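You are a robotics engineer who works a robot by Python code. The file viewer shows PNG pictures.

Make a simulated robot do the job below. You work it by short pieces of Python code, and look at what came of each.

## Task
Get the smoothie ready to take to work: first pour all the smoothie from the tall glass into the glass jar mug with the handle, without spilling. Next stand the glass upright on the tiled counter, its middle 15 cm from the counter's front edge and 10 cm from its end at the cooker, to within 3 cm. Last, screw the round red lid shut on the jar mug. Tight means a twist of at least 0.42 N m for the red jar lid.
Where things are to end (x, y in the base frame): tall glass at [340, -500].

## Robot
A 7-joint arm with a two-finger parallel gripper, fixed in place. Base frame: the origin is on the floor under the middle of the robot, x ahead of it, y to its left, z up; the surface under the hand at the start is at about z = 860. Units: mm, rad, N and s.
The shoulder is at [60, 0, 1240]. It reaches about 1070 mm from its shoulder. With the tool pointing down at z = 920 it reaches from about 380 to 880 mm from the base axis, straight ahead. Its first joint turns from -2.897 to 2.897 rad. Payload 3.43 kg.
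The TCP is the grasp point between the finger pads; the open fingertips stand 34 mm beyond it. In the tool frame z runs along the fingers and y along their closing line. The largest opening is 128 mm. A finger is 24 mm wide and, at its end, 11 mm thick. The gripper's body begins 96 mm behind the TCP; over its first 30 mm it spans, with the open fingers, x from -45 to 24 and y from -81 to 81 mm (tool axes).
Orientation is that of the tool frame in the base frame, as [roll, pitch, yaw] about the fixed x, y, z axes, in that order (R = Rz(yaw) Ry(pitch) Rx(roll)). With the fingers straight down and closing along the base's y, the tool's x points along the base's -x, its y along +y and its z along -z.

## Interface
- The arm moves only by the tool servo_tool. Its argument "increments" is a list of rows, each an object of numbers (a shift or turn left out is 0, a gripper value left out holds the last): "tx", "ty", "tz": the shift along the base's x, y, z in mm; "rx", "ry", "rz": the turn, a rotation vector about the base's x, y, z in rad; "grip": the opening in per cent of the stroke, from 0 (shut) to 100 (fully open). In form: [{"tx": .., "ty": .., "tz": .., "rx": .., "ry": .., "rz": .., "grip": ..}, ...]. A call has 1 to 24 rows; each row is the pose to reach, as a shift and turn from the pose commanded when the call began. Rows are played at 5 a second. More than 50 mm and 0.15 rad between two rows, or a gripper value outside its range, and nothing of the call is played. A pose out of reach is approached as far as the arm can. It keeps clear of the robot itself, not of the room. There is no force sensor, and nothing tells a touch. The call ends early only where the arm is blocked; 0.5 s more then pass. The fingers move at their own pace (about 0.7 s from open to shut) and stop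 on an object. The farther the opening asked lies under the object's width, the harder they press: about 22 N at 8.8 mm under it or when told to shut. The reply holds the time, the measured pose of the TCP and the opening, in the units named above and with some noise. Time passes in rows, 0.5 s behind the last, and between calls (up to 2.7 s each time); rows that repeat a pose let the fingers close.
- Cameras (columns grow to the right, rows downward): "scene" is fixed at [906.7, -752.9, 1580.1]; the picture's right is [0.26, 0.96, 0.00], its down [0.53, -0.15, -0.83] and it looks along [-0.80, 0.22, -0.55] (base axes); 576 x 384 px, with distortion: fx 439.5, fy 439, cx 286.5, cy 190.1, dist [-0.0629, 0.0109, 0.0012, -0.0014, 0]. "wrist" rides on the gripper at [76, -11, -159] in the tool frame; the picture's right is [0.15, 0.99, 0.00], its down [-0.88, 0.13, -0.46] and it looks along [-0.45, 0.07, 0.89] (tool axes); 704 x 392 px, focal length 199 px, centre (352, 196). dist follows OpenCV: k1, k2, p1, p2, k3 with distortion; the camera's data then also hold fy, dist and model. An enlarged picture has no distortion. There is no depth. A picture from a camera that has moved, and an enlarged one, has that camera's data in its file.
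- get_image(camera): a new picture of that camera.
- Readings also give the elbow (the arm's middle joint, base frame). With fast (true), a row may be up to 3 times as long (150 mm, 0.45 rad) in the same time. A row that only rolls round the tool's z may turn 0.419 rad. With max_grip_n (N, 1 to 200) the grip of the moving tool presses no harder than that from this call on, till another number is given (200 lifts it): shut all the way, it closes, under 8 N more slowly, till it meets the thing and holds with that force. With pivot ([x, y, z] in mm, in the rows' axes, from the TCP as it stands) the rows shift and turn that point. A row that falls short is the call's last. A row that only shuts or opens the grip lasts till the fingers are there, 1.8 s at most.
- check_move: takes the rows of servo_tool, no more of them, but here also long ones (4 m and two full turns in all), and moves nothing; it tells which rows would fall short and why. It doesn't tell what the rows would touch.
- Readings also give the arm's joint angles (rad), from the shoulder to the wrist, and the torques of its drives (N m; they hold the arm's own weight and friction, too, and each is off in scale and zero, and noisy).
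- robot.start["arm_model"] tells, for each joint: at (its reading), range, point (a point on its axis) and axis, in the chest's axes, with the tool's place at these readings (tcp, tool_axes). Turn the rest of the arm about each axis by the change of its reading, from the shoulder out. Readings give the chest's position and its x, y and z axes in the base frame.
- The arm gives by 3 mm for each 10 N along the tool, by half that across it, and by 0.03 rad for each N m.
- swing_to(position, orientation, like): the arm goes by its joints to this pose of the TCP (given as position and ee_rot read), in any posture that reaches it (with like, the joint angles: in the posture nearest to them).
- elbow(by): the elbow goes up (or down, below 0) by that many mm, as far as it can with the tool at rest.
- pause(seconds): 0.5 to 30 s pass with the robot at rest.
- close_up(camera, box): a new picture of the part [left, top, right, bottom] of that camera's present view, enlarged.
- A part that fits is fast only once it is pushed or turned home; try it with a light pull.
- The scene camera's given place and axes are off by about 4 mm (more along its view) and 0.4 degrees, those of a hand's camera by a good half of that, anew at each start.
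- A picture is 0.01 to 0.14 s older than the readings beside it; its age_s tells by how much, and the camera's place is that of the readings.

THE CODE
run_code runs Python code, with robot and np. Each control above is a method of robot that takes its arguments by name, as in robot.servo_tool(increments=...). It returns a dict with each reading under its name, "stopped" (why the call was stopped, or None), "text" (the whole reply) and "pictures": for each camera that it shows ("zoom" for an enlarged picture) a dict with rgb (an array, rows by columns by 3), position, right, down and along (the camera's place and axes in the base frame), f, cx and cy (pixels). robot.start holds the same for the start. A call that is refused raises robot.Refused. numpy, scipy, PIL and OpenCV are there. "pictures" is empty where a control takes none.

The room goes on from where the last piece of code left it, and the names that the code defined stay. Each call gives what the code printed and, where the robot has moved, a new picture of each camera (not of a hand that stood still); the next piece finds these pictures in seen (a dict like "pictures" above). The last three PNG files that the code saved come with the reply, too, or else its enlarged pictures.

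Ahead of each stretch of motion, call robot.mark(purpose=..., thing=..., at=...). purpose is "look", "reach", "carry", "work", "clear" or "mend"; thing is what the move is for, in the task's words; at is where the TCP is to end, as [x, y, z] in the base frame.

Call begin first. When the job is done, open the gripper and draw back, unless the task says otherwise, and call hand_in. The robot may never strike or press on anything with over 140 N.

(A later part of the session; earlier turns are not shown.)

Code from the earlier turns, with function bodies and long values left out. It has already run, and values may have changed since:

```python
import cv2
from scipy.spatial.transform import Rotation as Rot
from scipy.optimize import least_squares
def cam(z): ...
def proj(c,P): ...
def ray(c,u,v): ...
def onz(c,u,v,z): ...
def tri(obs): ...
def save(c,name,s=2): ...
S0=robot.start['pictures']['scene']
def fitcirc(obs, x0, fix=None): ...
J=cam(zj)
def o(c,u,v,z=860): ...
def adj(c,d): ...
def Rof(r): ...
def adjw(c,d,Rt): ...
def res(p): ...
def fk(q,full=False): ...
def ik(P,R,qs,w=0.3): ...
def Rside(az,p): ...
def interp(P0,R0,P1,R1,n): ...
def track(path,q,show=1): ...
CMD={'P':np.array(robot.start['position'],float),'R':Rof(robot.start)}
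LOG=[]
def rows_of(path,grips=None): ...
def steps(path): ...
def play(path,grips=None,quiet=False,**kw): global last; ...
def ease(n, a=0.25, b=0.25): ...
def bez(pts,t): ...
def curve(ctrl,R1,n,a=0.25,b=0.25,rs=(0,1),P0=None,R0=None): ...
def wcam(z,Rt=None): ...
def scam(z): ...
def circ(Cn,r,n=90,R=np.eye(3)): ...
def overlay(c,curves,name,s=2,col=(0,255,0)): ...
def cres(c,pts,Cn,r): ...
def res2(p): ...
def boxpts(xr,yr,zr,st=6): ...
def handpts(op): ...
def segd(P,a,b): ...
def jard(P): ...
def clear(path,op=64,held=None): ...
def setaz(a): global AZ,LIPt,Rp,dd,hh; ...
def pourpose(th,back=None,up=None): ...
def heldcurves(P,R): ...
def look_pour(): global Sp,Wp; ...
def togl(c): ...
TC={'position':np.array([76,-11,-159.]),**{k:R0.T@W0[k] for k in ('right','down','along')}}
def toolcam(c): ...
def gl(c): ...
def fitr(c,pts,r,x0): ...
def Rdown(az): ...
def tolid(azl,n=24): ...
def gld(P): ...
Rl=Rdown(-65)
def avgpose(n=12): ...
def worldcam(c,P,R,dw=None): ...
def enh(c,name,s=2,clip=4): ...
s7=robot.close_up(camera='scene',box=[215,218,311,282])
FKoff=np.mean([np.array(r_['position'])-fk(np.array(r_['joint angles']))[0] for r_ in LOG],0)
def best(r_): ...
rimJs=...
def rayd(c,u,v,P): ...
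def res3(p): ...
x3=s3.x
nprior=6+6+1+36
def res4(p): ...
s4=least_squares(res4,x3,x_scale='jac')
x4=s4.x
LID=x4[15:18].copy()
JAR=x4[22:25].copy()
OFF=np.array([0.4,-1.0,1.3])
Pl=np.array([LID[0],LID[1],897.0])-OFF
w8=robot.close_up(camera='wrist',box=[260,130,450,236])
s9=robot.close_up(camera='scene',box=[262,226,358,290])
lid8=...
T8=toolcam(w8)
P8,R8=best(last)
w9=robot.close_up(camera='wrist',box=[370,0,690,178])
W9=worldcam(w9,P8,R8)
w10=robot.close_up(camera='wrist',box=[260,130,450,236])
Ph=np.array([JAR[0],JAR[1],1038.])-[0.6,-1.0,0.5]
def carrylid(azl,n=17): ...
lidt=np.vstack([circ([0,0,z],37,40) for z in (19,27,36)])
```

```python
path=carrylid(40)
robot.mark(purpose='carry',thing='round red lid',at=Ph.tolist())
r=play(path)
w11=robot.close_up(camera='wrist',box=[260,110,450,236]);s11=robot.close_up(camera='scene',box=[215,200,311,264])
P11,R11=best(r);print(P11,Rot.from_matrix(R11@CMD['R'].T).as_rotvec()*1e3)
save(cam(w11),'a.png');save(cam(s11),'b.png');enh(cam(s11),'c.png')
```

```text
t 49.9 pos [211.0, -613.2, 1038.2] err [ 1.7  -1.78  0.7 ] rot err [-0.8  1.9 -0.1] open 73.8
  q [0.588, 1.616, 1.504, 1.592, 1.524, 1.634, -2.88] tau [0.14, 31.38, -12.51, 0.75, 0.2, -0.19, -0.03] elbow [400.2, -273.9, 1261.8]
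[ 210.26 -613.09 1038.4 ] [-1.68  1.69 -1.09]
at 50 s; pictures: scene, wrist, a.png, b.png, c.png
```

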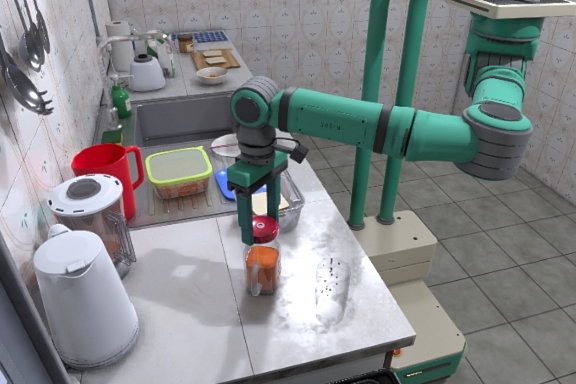

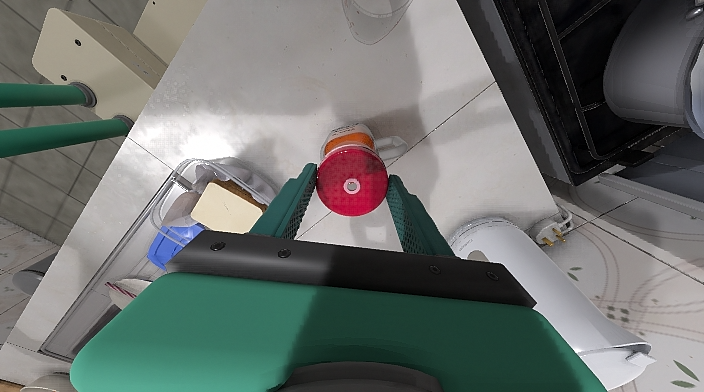

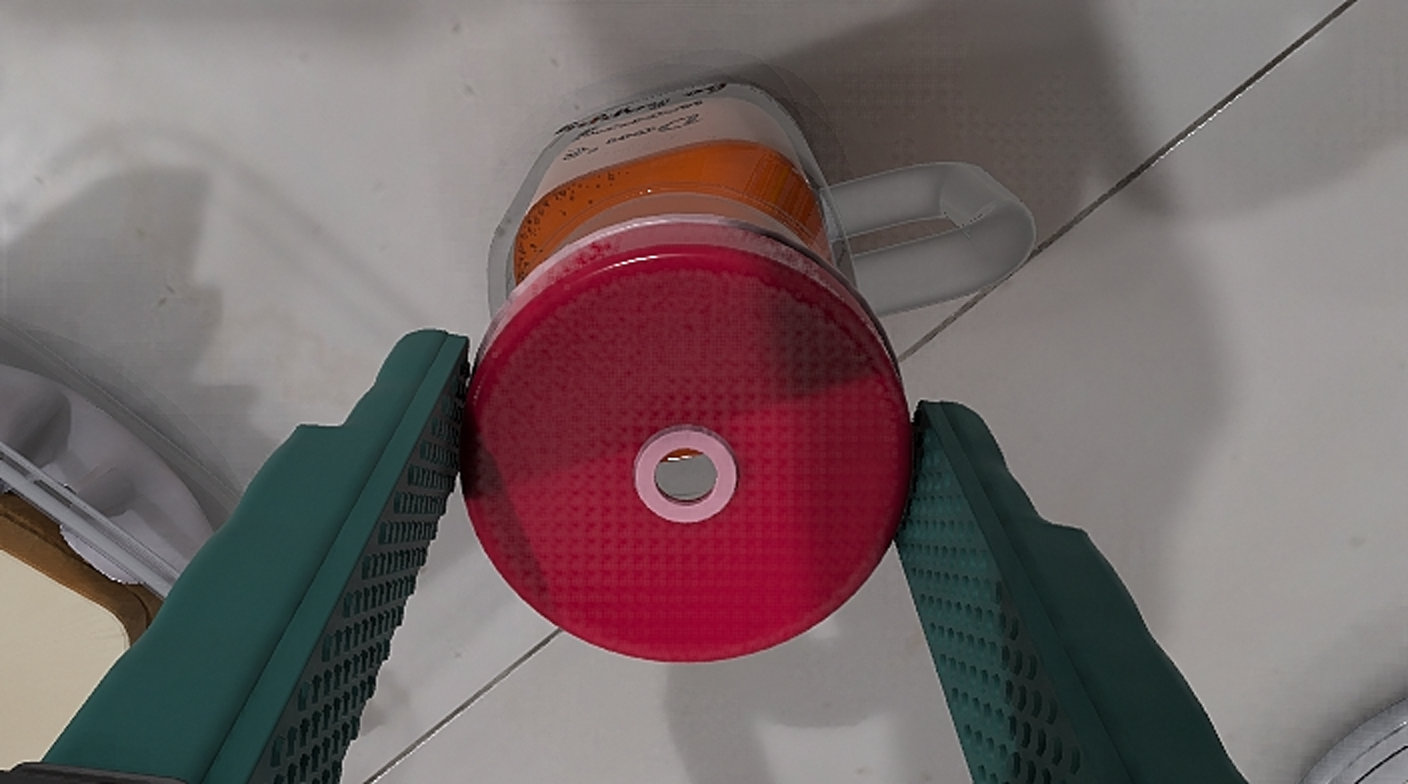

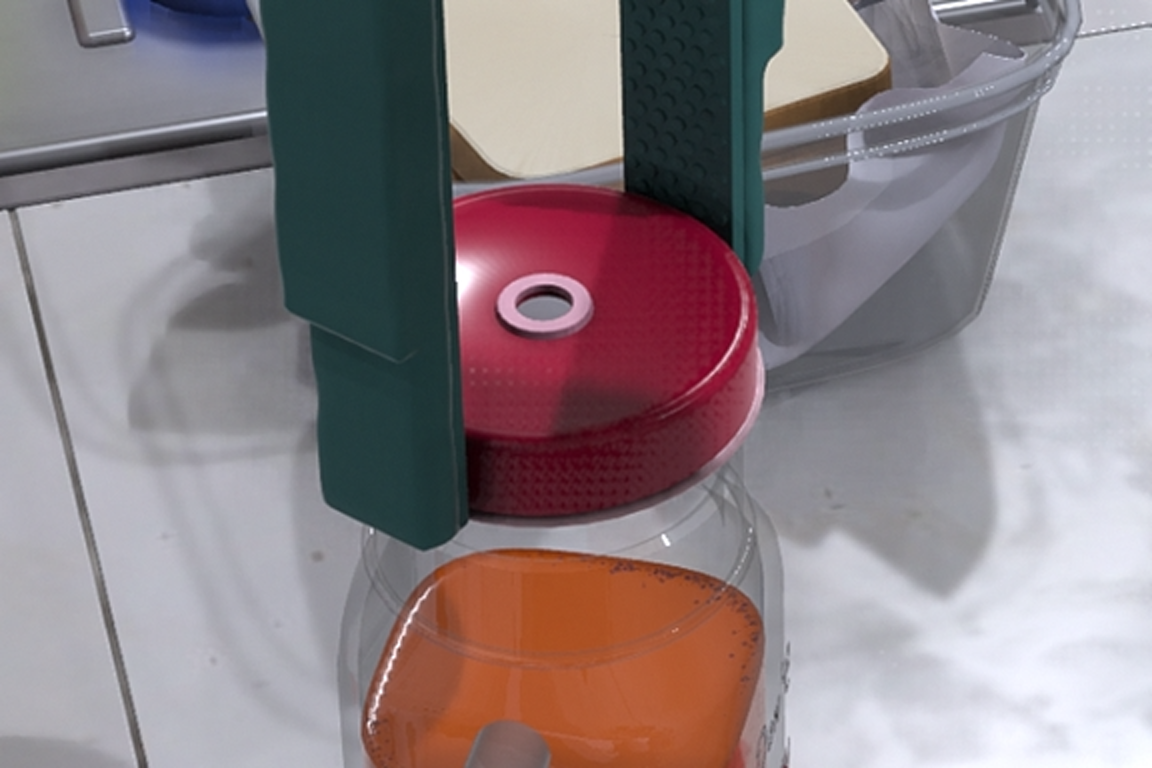

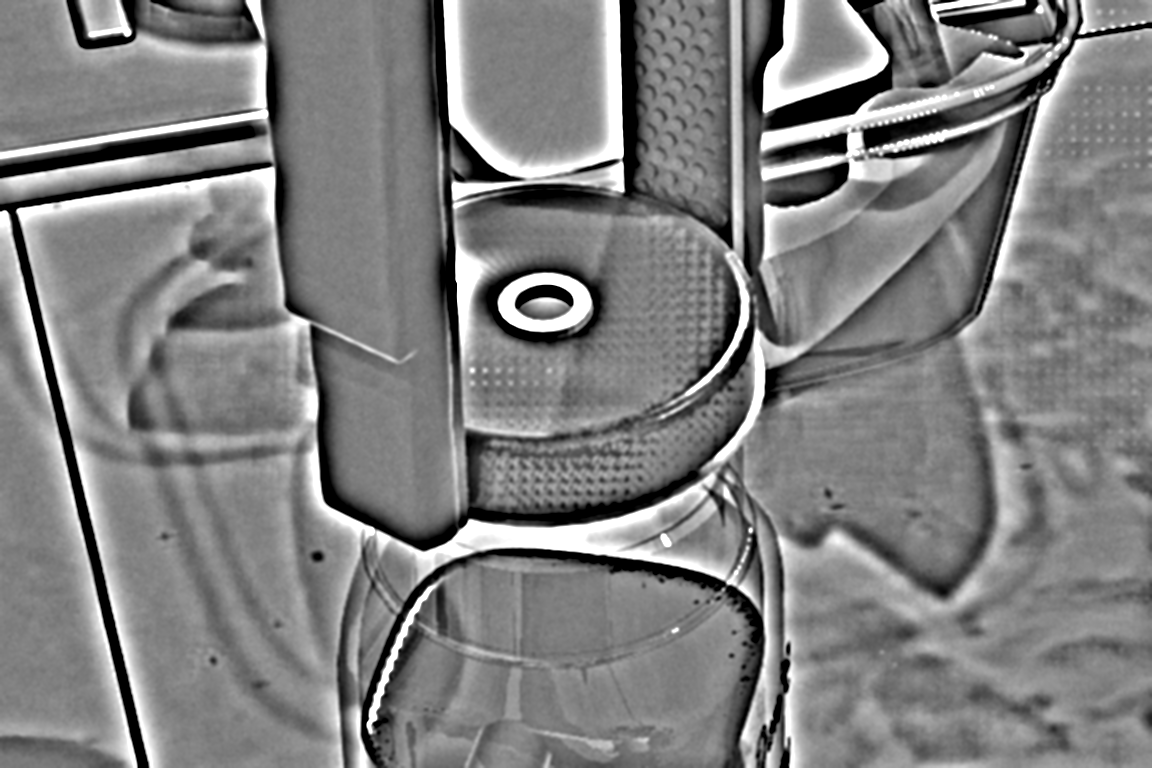

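```python
S11=scam(s11);W11=worldcam(w11,P11,R11)
gt=onz(toolcam(w11),686/2,475/2,17.6);print('lid in tool',gt)
print('lid by arm',P11+R11@gt,'by scene',onz(S11,545/2,304/2,(P11+R11@gt)[2]),'jar',JAR)
print('jar by scene',fitcirc([(scam(s7),rimJs)],[210,-612,989.4,32],989.4))
# bead of the neck, as seen now from the wrist and from the scene
bead_s=np.array([(365,335),(385,385),(440,425),(560,449),(660,432),(730,380),(757,315)])/2
print('bead',[fitcirc([(scam(s7),bead_s)],[210,-612,z,34],z) for z in (968,970,972)])
overlay(W11,[circ([JAR[0],JAR[1],970],34,60),circ(JAR,32.2,60)],'a.png')
w12=robot.close_up(camera='wrist',box=[300,112,420,180]);W12=worldcam(w12,P11,R11);enh(W12,'b.png')
overlay(W12,[circ([JAR[0],JAR[1],970],34,60),circ(JAR,32.2,60)],'a.png')
```

```text
lid in tool [-0.7  -0.57 17.6 ]
lid by arm [ 209.33 -613.13 1020.8 ] by scene [ 208.94 -613.44 1020.8 ] jar [ 209.9  -612.42  989.44]
jar by scene (array([ 209.8, -612.2,  989.4,   32.3]), np.float64(0.59))
bead [(array([ 207.9, -611.9,  968. ,   34.9]), np.float64(0.27)), (array([ 210.1, -612.4,  970.1,   34.8]), np.float64(0.27)), (array([ 212.4, -612.8,  972. ,   34.7]), np.float64(0.27))]
at 50 s; pictures: b.png, a.png
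```

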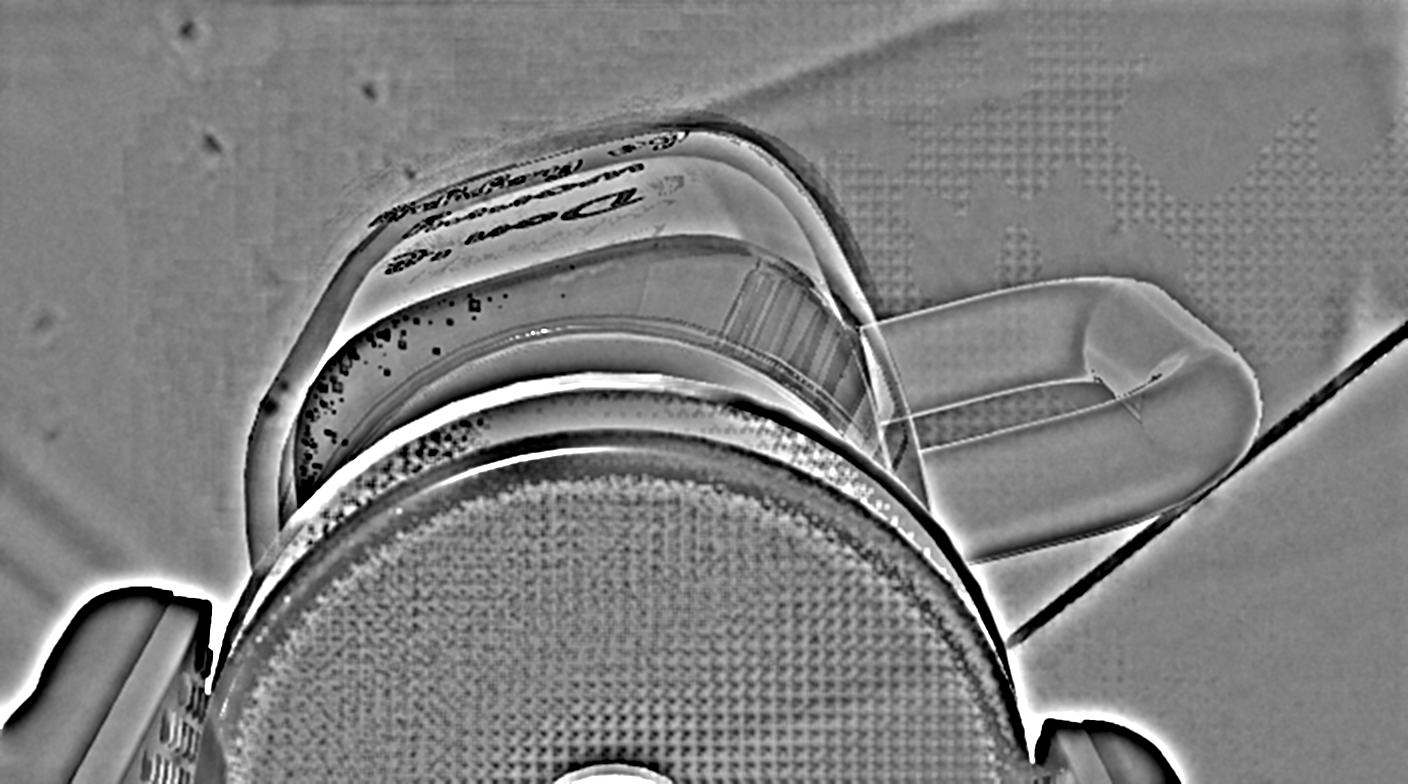

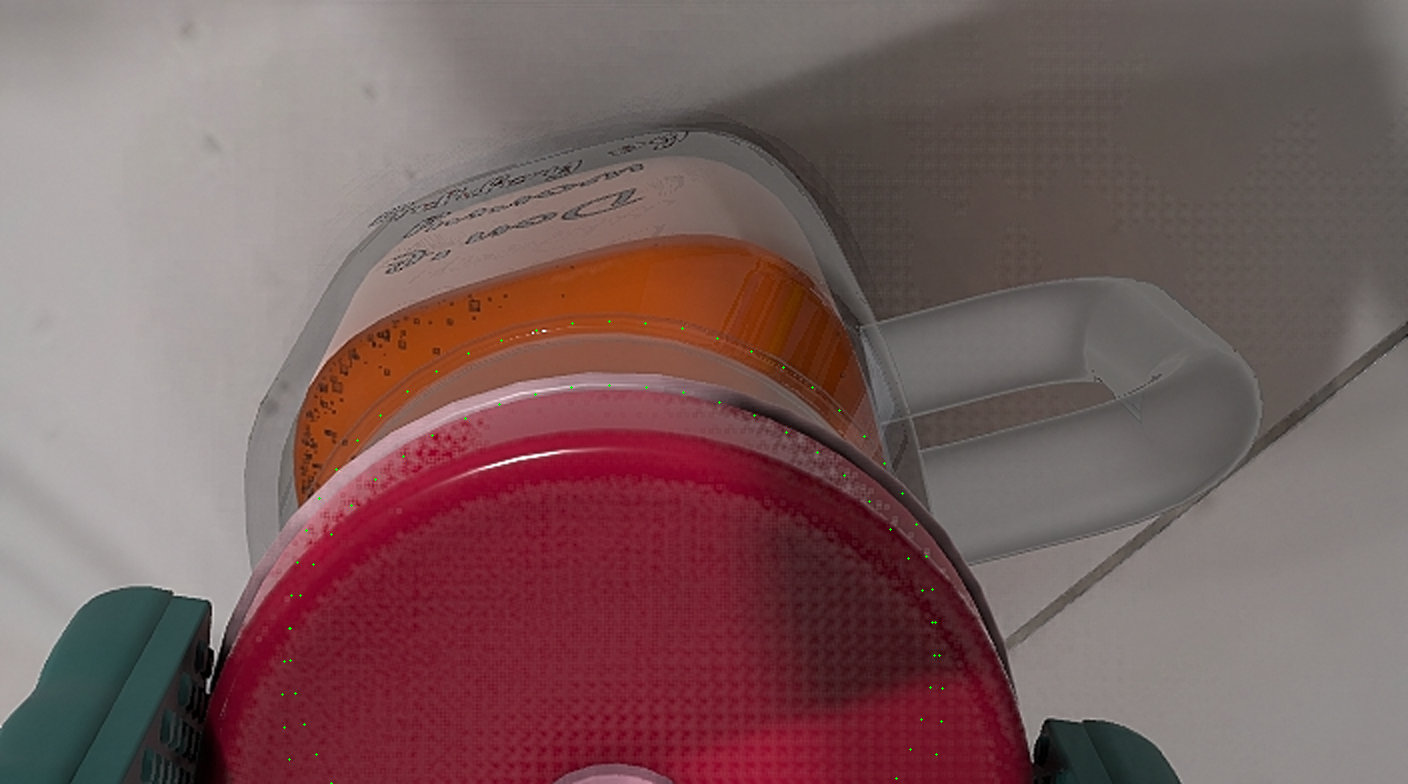

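```python
Pc=CMD['P']+[0.7,0.9,0]
zs=[1034,1028,1022,1017.5,1014.5,1012.5]
robot.mark(purpose='carry',thing='round red lid',at=[Pc[0],Pc[1],zs[-1]])
r=play([(np.array([Pc[0],Pc[1],z]),CMD['R']) for z in zs])
def status(r,tag=''):
    P,R=best(r);print(tag,'best',P,'minus cmd',P-CMD['P'],'rot',Rot.from_matrix(R@CMD['R'].T).as_rotvec()*1e3,'fk',fk(np.array(r['joint angles']))[0]+FKoff-CMD['P'])
    w=robot.close_up(camera='wrist',box=[260,110,450,236]);s_=robot.close_up(camera='scene',box=[210,215,324,301])
    c=cam(w);im=c['rgb'].astype(int)
    save(c,'a.png');save(cam(s_),'b.png')
    return w,s_
w13,s13=status(r)
```

```text
t 51.4 pos [209.9, -611.1, 1014.9] err [-0.1  -0.58  2.4 ] rot err [-2.1  3.4 -0.1] open 73.8
  q [0.585, 1.59, 1.531, 1.602, 1.55, 1.606, -2.883] tau [0.35, 28.85, -11.3, 0.99, 0.17, 0.13, -0.09] elbow [400.9, -274.9, 1250.2]
 best [ 209.21 -611.75 1014.87] minus cmd [-0.8  -1.23  2.37] rot [-2.77  2.89 -2.25] fk [-1.26 -1.67  2.36]
at 51 s; pictures: scene, wrist, a.png, b.png
```

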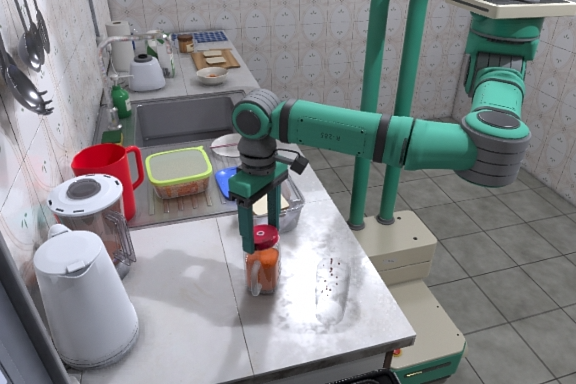

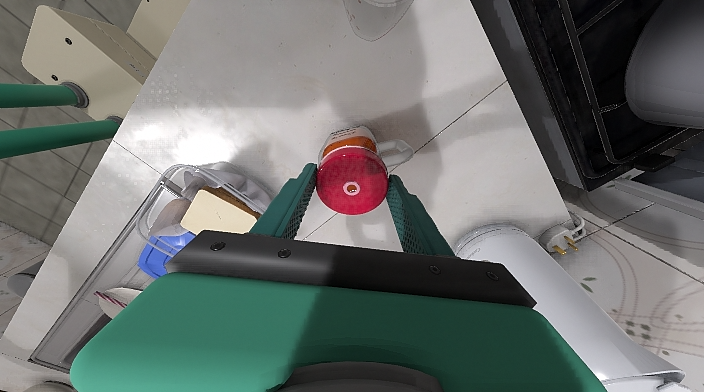

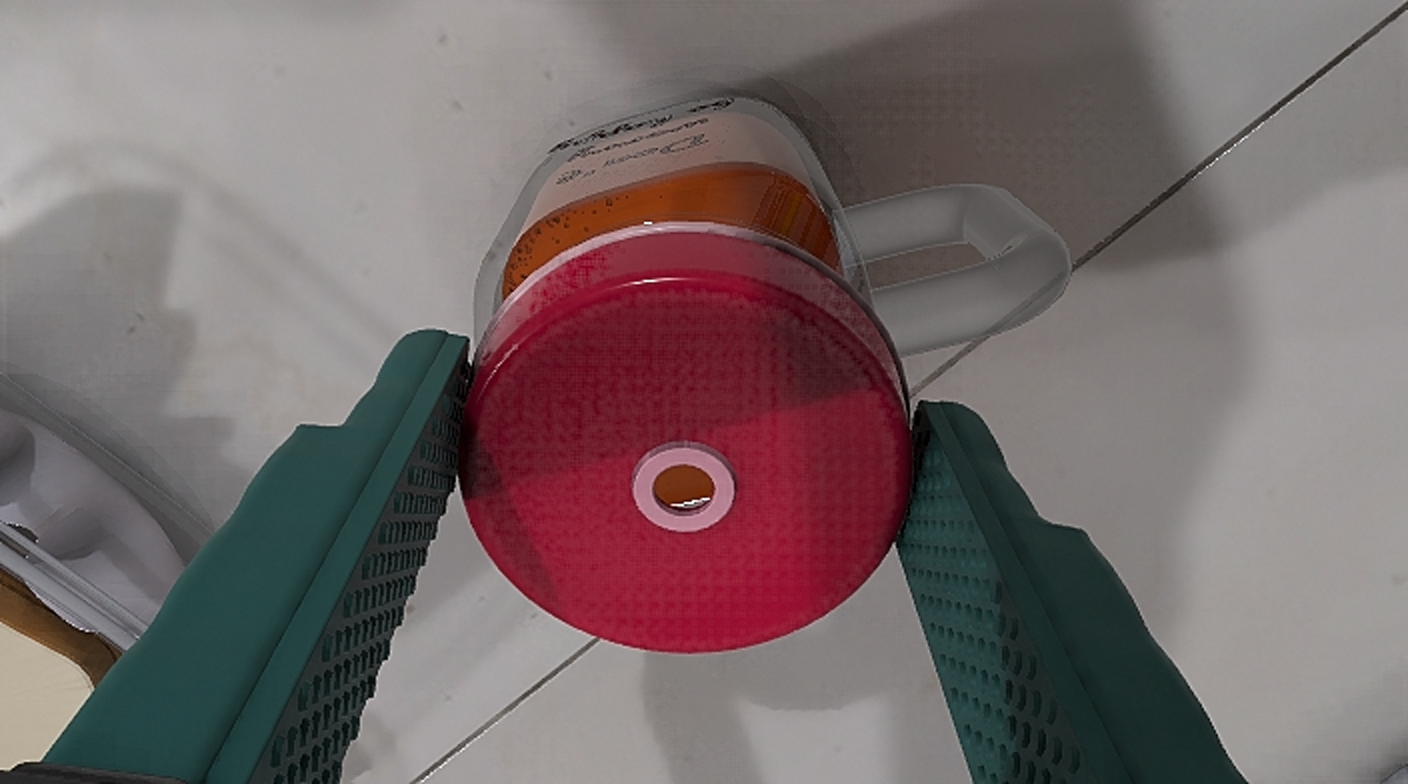

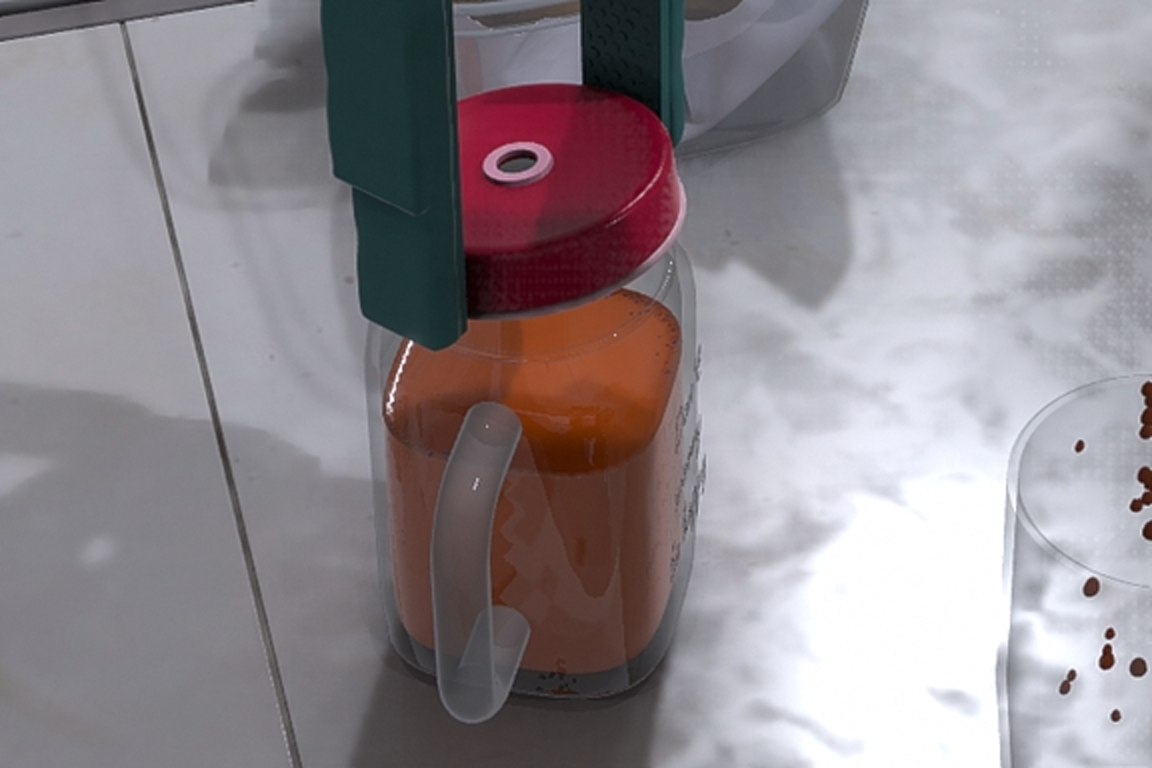

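```python
s14=robot.close_up(camera='scene',box=[215,200,311,264]);s15=robot.close_up(camera='scene',box=[215,228,320,298])
w14=robot.close_up(camera='wrist',box=[270,130,435,222])
save(cam(w14),'a.png');enh(cam(s14),'b.png')
im=np.stack([cv2.cvtColor(J['rgb'],cv2.COLOR_RGB2GRAY),cv2.cvtColor(cam(s15)['rgb'],cv2.COLOR_RGB2GRAY),cv2.cvtColor(cam(s15)['rgb'],cv2.COLOR_RGB2GRAY)],-1);save(im,'c.png')
```

```text
at 51 s; pictures: a.png, b.png, c.png
```

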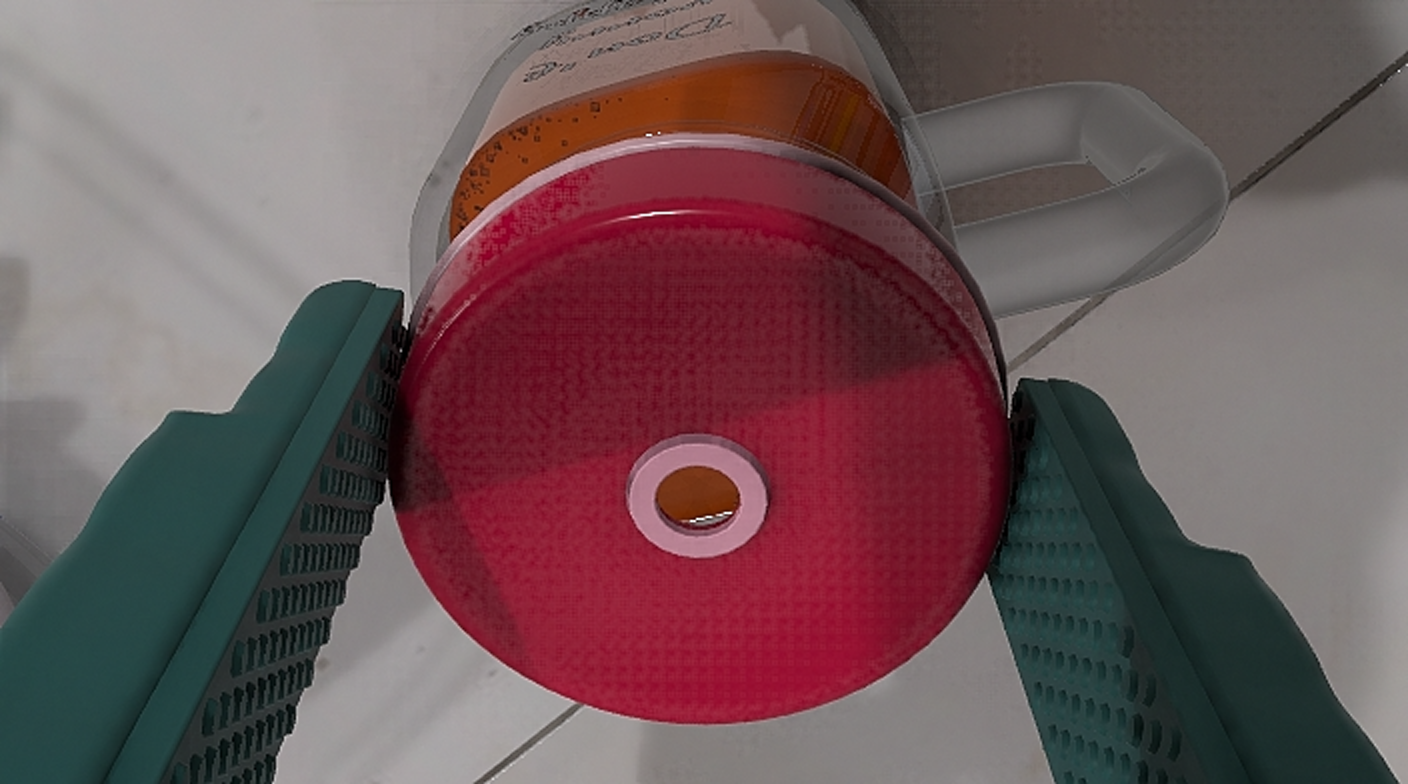

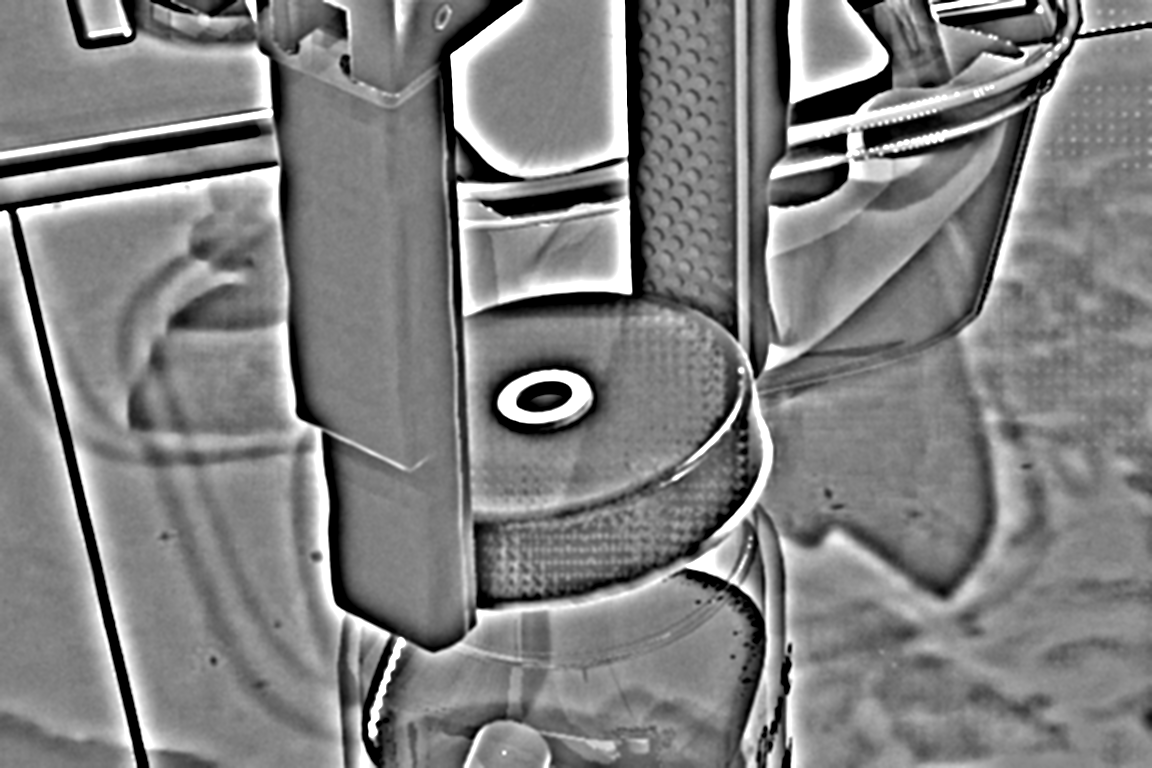

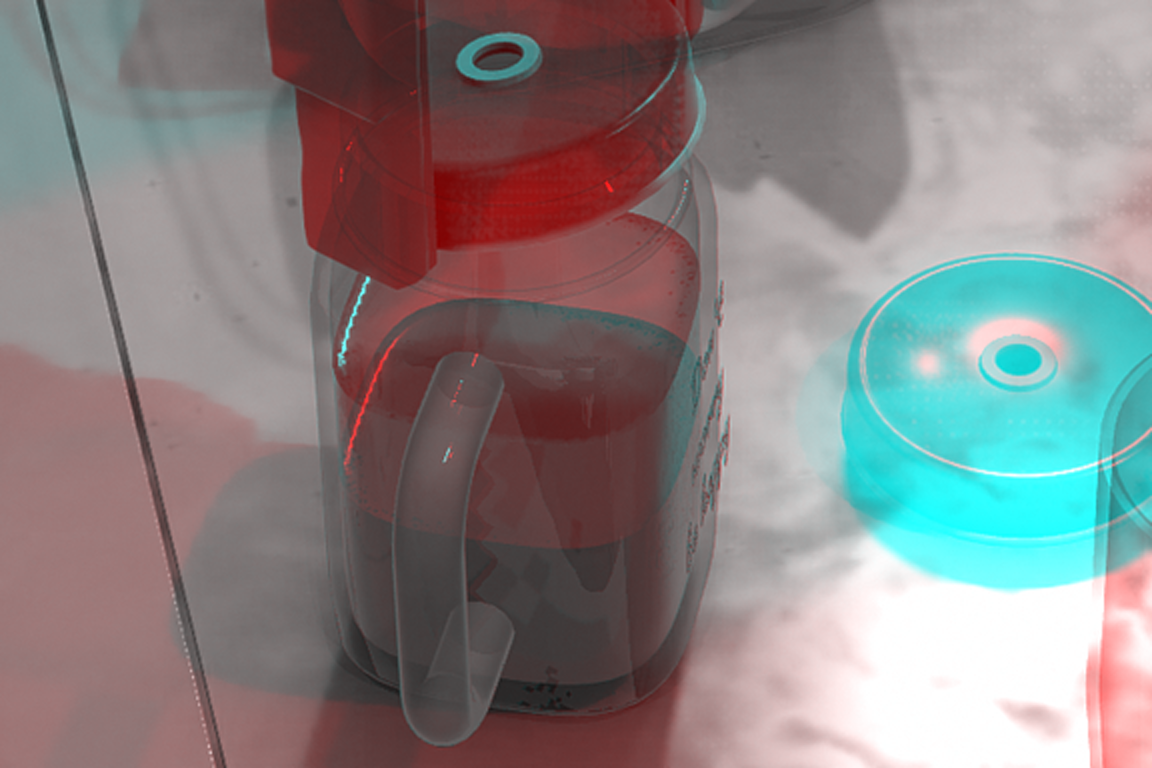

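```python
def cres3(c,pts,Cn,n,r):
    out=[]
    for u,v in pts:
        d=ray(c,u,v);t=((Cn-c['position'])@n)/(d@n);out.append(np.linalg.norm(c['position']+d*t-Cn)-r)
    return out
# level lid (hover) and tipped lid: bottom bead, top edge, grommet
lev=dict(wb=np.array([(500,310),(540,262),(600,227),(680,214),(760,226),(830,263),(880,322)])/2,
 wt=np.array([(464,470),(490,560),(560,628),(680,662),(800,632),(880,560),(911,460),(680,243),(570,270),(790,272)])/2,wg=(343,237.5),
 sb=np.array([(475,522),(540,527),(620,516),(690,488),(745,438),(765,380)])/2,st=np.array([(460,200),(550,183),(630,193),(700,222)])/2,sg=(272.5,152))
tip=dict(wb=np.array([(425,290),(470,222),(560,162),(680,134),(800,142),(900,192),(975,280),(1005,370)])/2,
 wt=np.array([(391,470),(420,570),(520,675),(690,724),(860,685),(970,595),(1010,480),(690,198),(540,237),(860,240)])/2,wg=(349,248),
 sb=np.array([(482,610),(540,608),(620,592),(700,556),(755,503),(773,450)])/2,st=np.array([(470,315),(540,297),(620,291),(690,303)])/2,sg=(272.5,199))
P13,R13=best(last)
def lidres(o_,cw,cs,Cn,tl,sh):
    n=np.array([tl[0],tl[1],1.]);n/=np.linalg.norm(n);rb,rt,ht,hg=sh
    return cres3(cw,o_['wb'],Cn,n,rb)+cres3(cs,o_['sb'],Cn,n,rb)+cres3(cw,o_['wt'],Cn+n*ht,n,rt)+cres3(cs,o_['st'],Cn+n*ht,n,rt)+list(2*np.array(rayd(cw,*o_['wg'],Cn+n*hg)+rayd(cs,*o_['sg'],Cn+n*hg)))
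W14=worldcam(w14,P13,R13);S14=scam(s14)
f=lambda p: np.array(lidres(lev,W11,S11,p[:3],p[3:5],p[10:])+lidres(tip,W14,S14,p[5:8],p[8:10],p[10:]))
sl=least_squares(f,[209,-613,1003,0,0,209,-612,982,0,0,37.3,36,15,18]);p=sl.x
print('level',p[:3],np.degrees(p[3:5]),'tool',R11.T@(p[:3]-P11));print('tipped',p[5:8],np.degrees(p[8:10]),'tool',R13.T@(p[5:8]-P13));print('shape',p[10:],np.std(sl.fun));print('jar',JAR)
SH=p[10:]
```

```text
level [ 209.   -613.17 1003.63] [ 0.84 -0.54] tool [-0.94 -0.75 34.77]
tipped [ 208.81 -611.36  981.31] [-6.74 -6.72] tool [ 0.08 -0.57 33.56]
shape [37.68 36.38 15.1  17.12] 0.3256757857166444
jar [ 209.9  -612.42  989.44]
at 51 s; pictures: none, as the robot has not moved
```

```python
Pc=CMD['P'].copy()
tg=Pc+[1.4,-0.9,-3]
robot.mark(purpose='mend',thing='round red lid',at=tg.tolist())
r=play([(Pc+[1.4,-0.9,0],CMD['R']),(Pc+[1.4,-0.9,-1.5],CMD['R']),(tg,CMD['R'])])
P15,R15=best(r);print(P15,P15-CMD['P'])
w15=robot.close_up(camera='wrist',box=[270,130,435,222]);s16=robot.close_up(camera='scene',box=[215,200,311,264])
save(cam(w15),'a.png');save(cam(s16),'b.png')
```

```text
t 52.1 pos [209.9, -610.8, 1014.2] err [-1.5   0.62  4.7 ] rot err [ 0.4  8.2 -3.1] open 73.8
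  q [0.583, 1.587, 1.529, 1.597, 1.546, 1.606, -2.875] tau [-1.69, 27.75, -9.23, -0.33, 1.35, -0.13, -0.06] elbow [399.6, -273.2, 1249.1]
[ 209.93 -611.68 1014.29] [-1.47 -0.25  4.79]
at 52 s; pictures: scene, wrist, a.png, b.png
```

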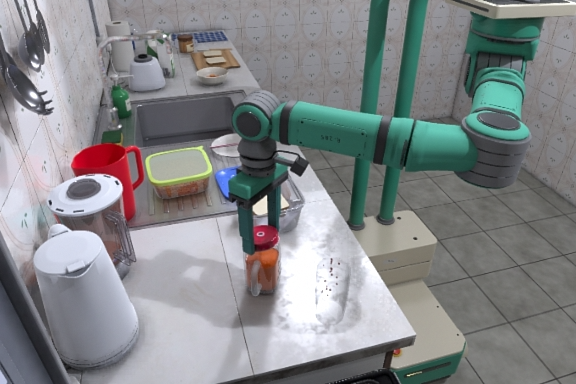

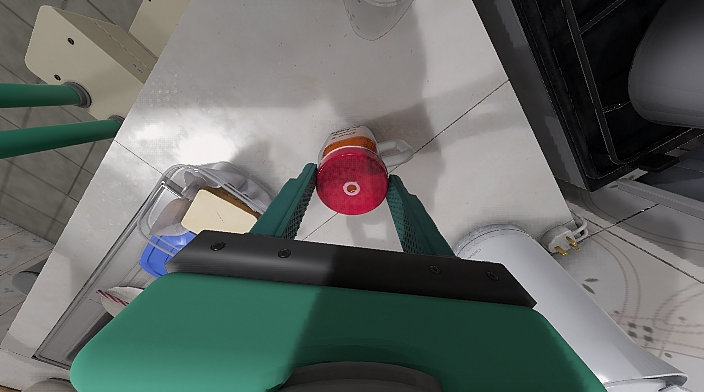

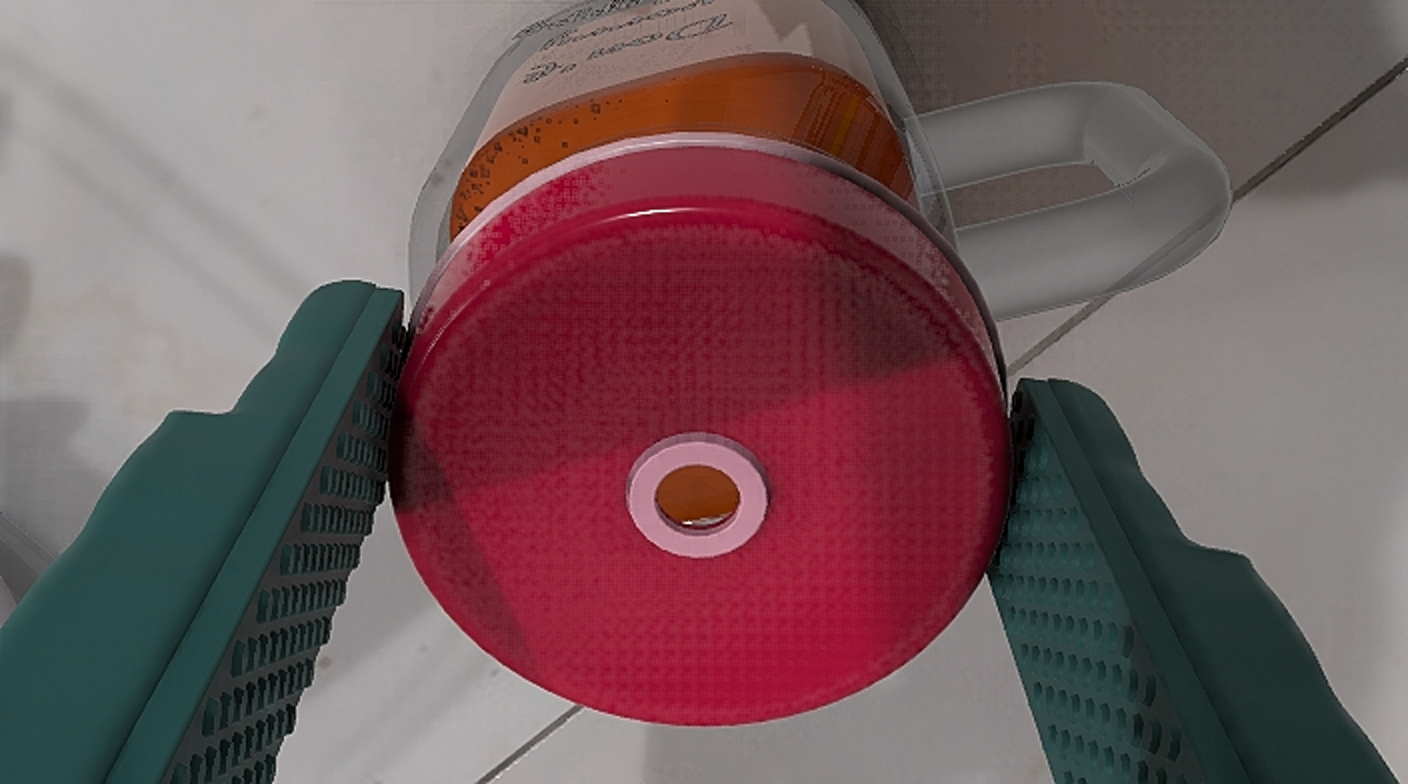

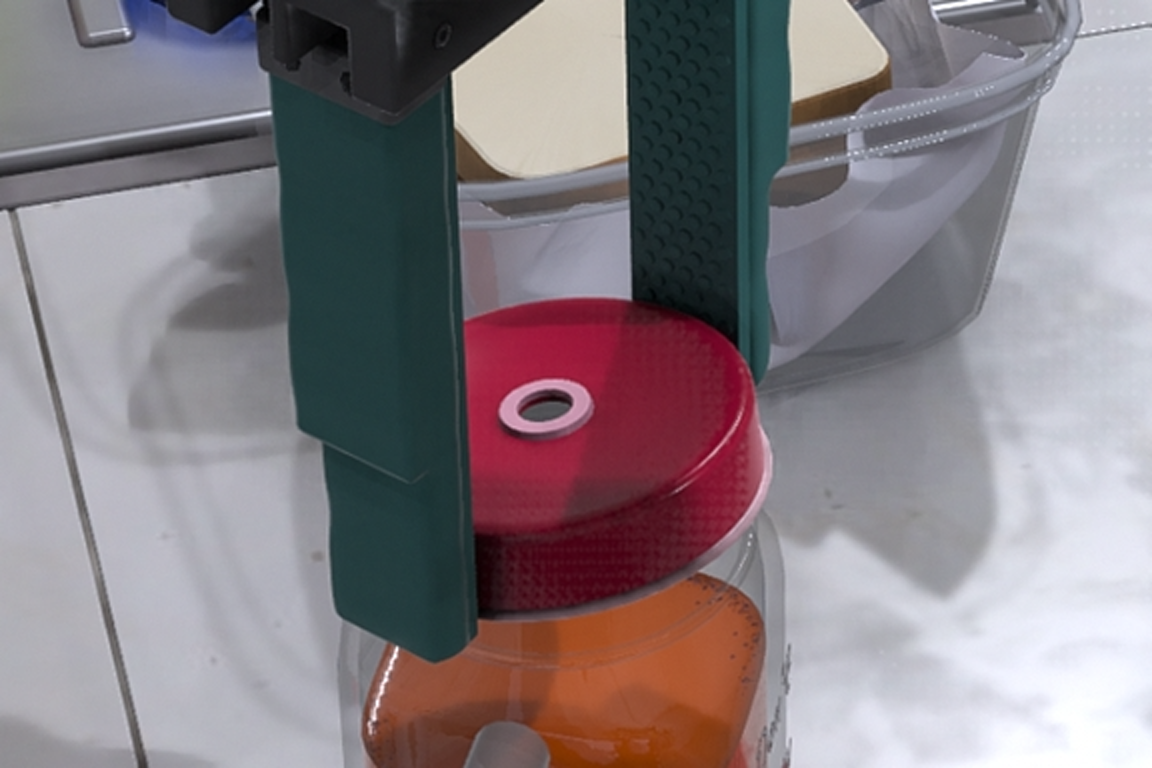

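```python
TAU0=np.array([0.14,31.38,-12.51,0.75,0.2,-0.19,-0.03])
def wrench(r):
    q=np.array(r['joint angles']);P,R,pts,ax=fk(q,True);C_=P+R[:,2]*27
    Jv=np.array([np.cross(a,(C_-p)/1000) for a,p in zip(ax,pts)])
    d=-(np.array(r['joint torques'])-TAU0);w=1/np.array([1,1,1,1,.3,.3])
    F=np.linalg.lstsq(Jv[:6]*w[:,None],d[:6]*w,rcond=None)[0]
    return F
print(wrench(LOG[-2]),wrench(LOG[-1]))
Pc=CMD['P'].copy();tg=Pc+[-0.9,0.1,-2]
robot.mark(purpose='mend',thing='round red lid',at=tg.tolist())
r=play([(Pc+[-0.9,0.1,0],CMD['R']),(Pc+[-0.9,0.1,-1],CMD['R']),(tg,CMD['R']),(tg,CMD['R'])],0,max_grip_n=8)
def look():
    global wl,sl_,Pb_,Rb_
    Pb_,Rb_=best(last);print('best',Pb_,Pb_-CMD['P'],'rot',Rot.from_matrix(Rb_@CMD['R'].T).as_rotvec()*1e3,'F',wrench(last))
    wl=robot.close_up(camera='wrist',box=[270,130,435,222]);sl_=robot.close_up(camera='scene',box=[210,215,324,301])
    save(cam(wl),'a.png');save(cam(sl_),'b.png')
look()
```

```text
[-0.03 -0.87  3.92] [-3.22  2.16  8.89]
t 53.1 pos [210.5, -611.6, 1009.9] err [-0.   -0.28  2.4 ] rot err [-1.2  5.5 -5.1] open 74.2
  q [0.583, 1.583, 1.536, 1.6, 1.553, 1.602, -2.876] tau [-1.02, 28.5, -10.69, -0.31, 0.86, -0.23, -0.08] elbow [401.2, -270.8, 1246.3]
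best [ 210.21 -611.65 1009.66] [-0.3  -0.33  2.16] rot [-0.46  5.59 -5.79] F [-1.81  1.55  6.1 ]
at 53 s; pictures: scene, wrist, a.png, b.png
```

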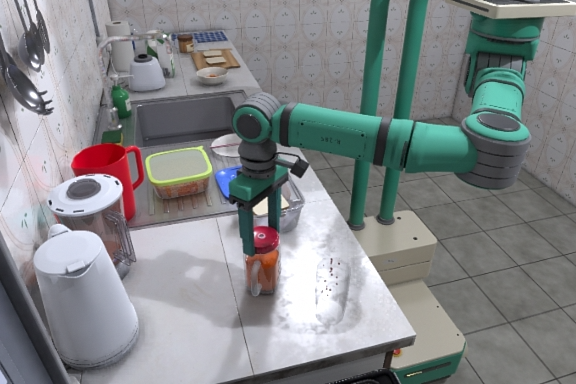

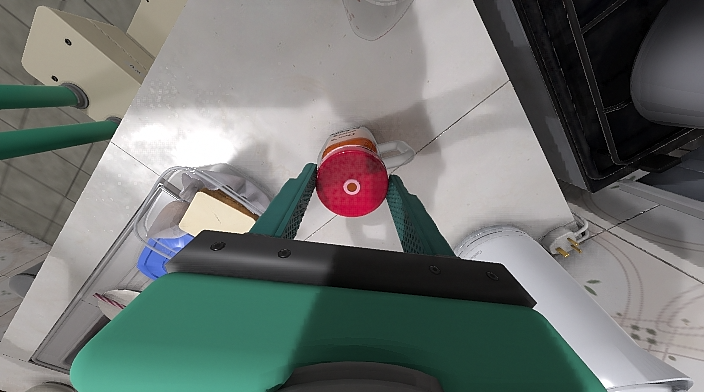

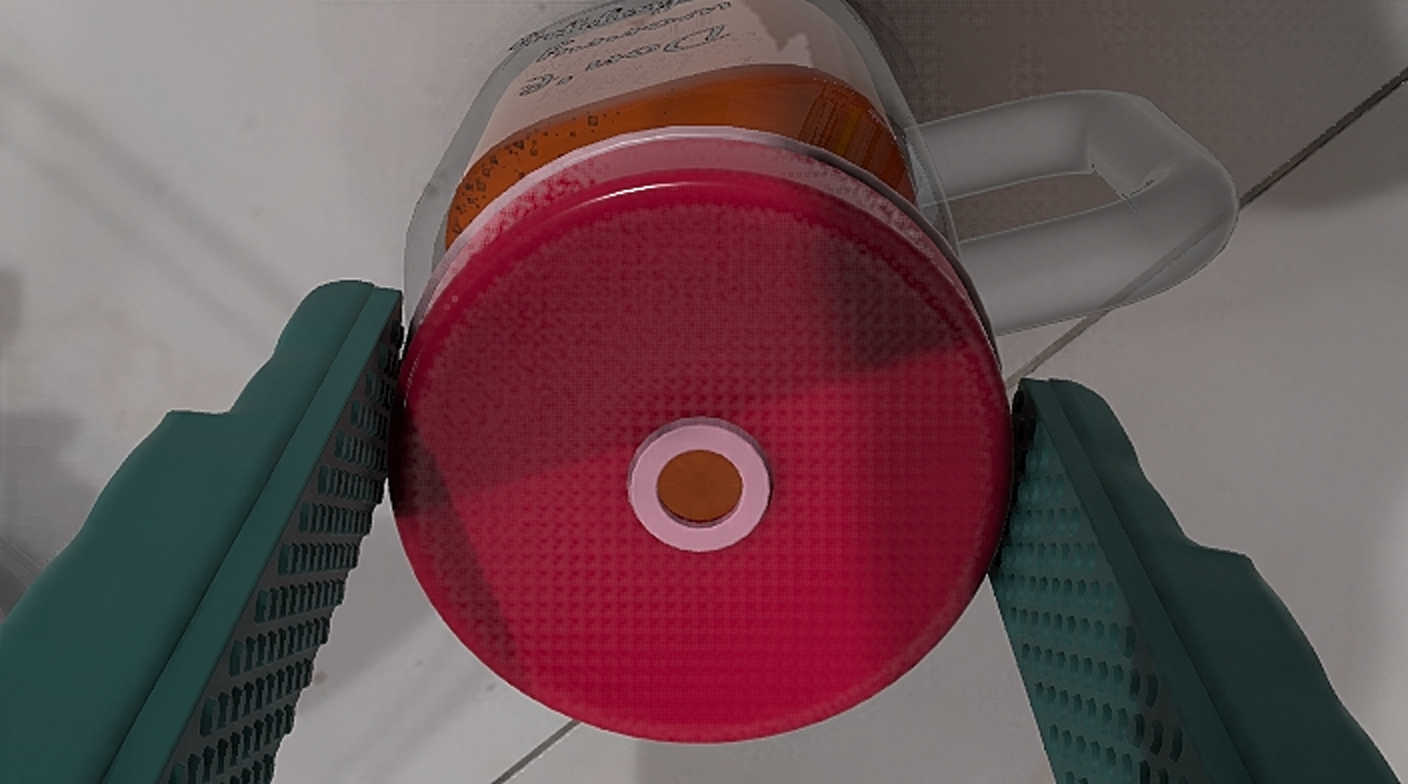

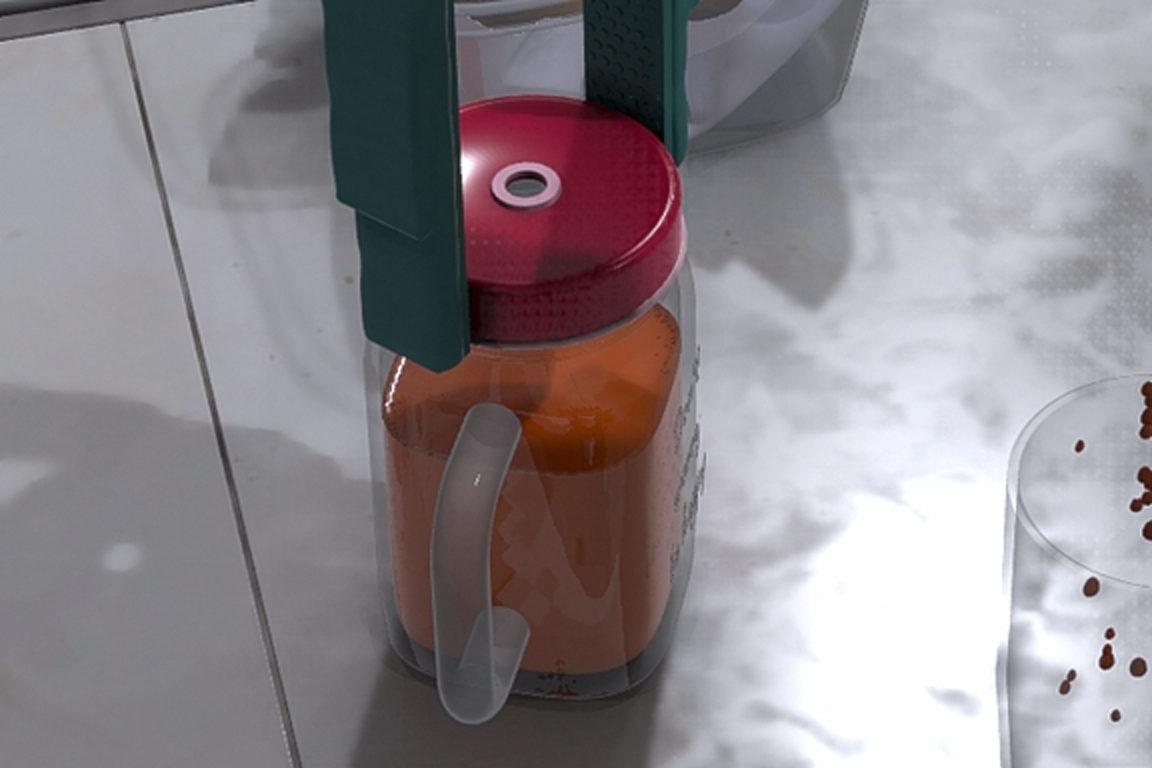

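```python
now=dict(wb=np.array([(425,290),(470,218),(560,156),(690,126),(800,138),(900,192),(965,265),(998,350)])/2,
 wt=np.array([(391,470),(420,585),(520,692),(700,743),(860,705),(975,605),(1013,470),(690,168),(540,208),(860,215)])/2,wg=(350,243),
 sb=np.array([(475,348),(530,350),(590,341),(645,313),(678,277),(688,240)])/2,st=np.array([(465,106),(530,94),(585,98),(630,114)])/2,sg=(263,92.5))
cw,cs=worldcam(wl,Pb_,Rb_),scam(sl_)
sl=least_squares(lambda p:lidres(now,cw,cs,p[:3],p[3:5],SH),[209,-612,977,0,0]);p=sl.x
print(p[:3],np.degrees(p[3:5]),'tool',Rb_.T@(p[:3]-Pb_),np.std(sl.fun),JAR)
sRef=robot.close_up(camera='scene',box=[215,228,320,298])
```

```text
[ 208.77 -611.94  975.67] [ 1.44 -0.73] tool [-1.13 -0.58 34.  ] 0.385155379798937 [ 209.9  -612.42  989.44]
at 53 s; pictures: 106_zoom.png
```

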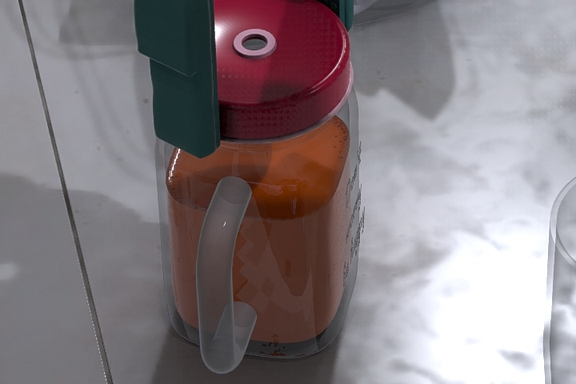

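```python
Cc=np.array([209.5,-611.6]);ECC=np.array([-0.7,0,0])
def screwpose(ang,z):
    R=Rdown(40-ang);e=R@ECC
    return (np.array([Cc[0]-e[0],Cc[1]-e[1],z]),R)
ANG=0
def turn(to,z,n,a=0.2,b=0.2,pre=None,**kw):
    global ANG
    z0=CMD['P'][2];ss=ease(n,a,b)
    path=(pre or [])+[screwpose(ANG+(to-ANG)*s,z0+(z-z0)*s) for s in ss]
    r=play(path,0,**kw);ANG=to;return r
robot.mark(purpose='work',thing='round red lid',at=[Cc[0],Cc[1],1006])
try:
    r=turn(200,1005.5,17,pre=[(CMD['P'],CMD['R'])]*2,max_grip_n=200)
except robot.Refused as e:
    print('refused',e)
look()
```

```text
t 57.3 pos [209.7, -614.8, 1008.0] err [ 0.86 -2.96  2.5 ] rot err [-2.7 -3.1 -3.5] open 73.6
  q [0.59, 1.576, 1.531, 1.599, 1.569, 1.609, 0.607] tau [1.77, 28.32, -10.17, 1.2, -0.1, -0.01, -0.07] elbow [398.9, -277.6, 1240.8]
best [ 208.87 -614.19 1008.23] [ 0.03 -2.35  2.73] rot [-3.47 -2.92 -3.77] F [ 1.21 -0.92  5.59]
at 57 s; pictures: scene, wrist, a.png, b.png
```

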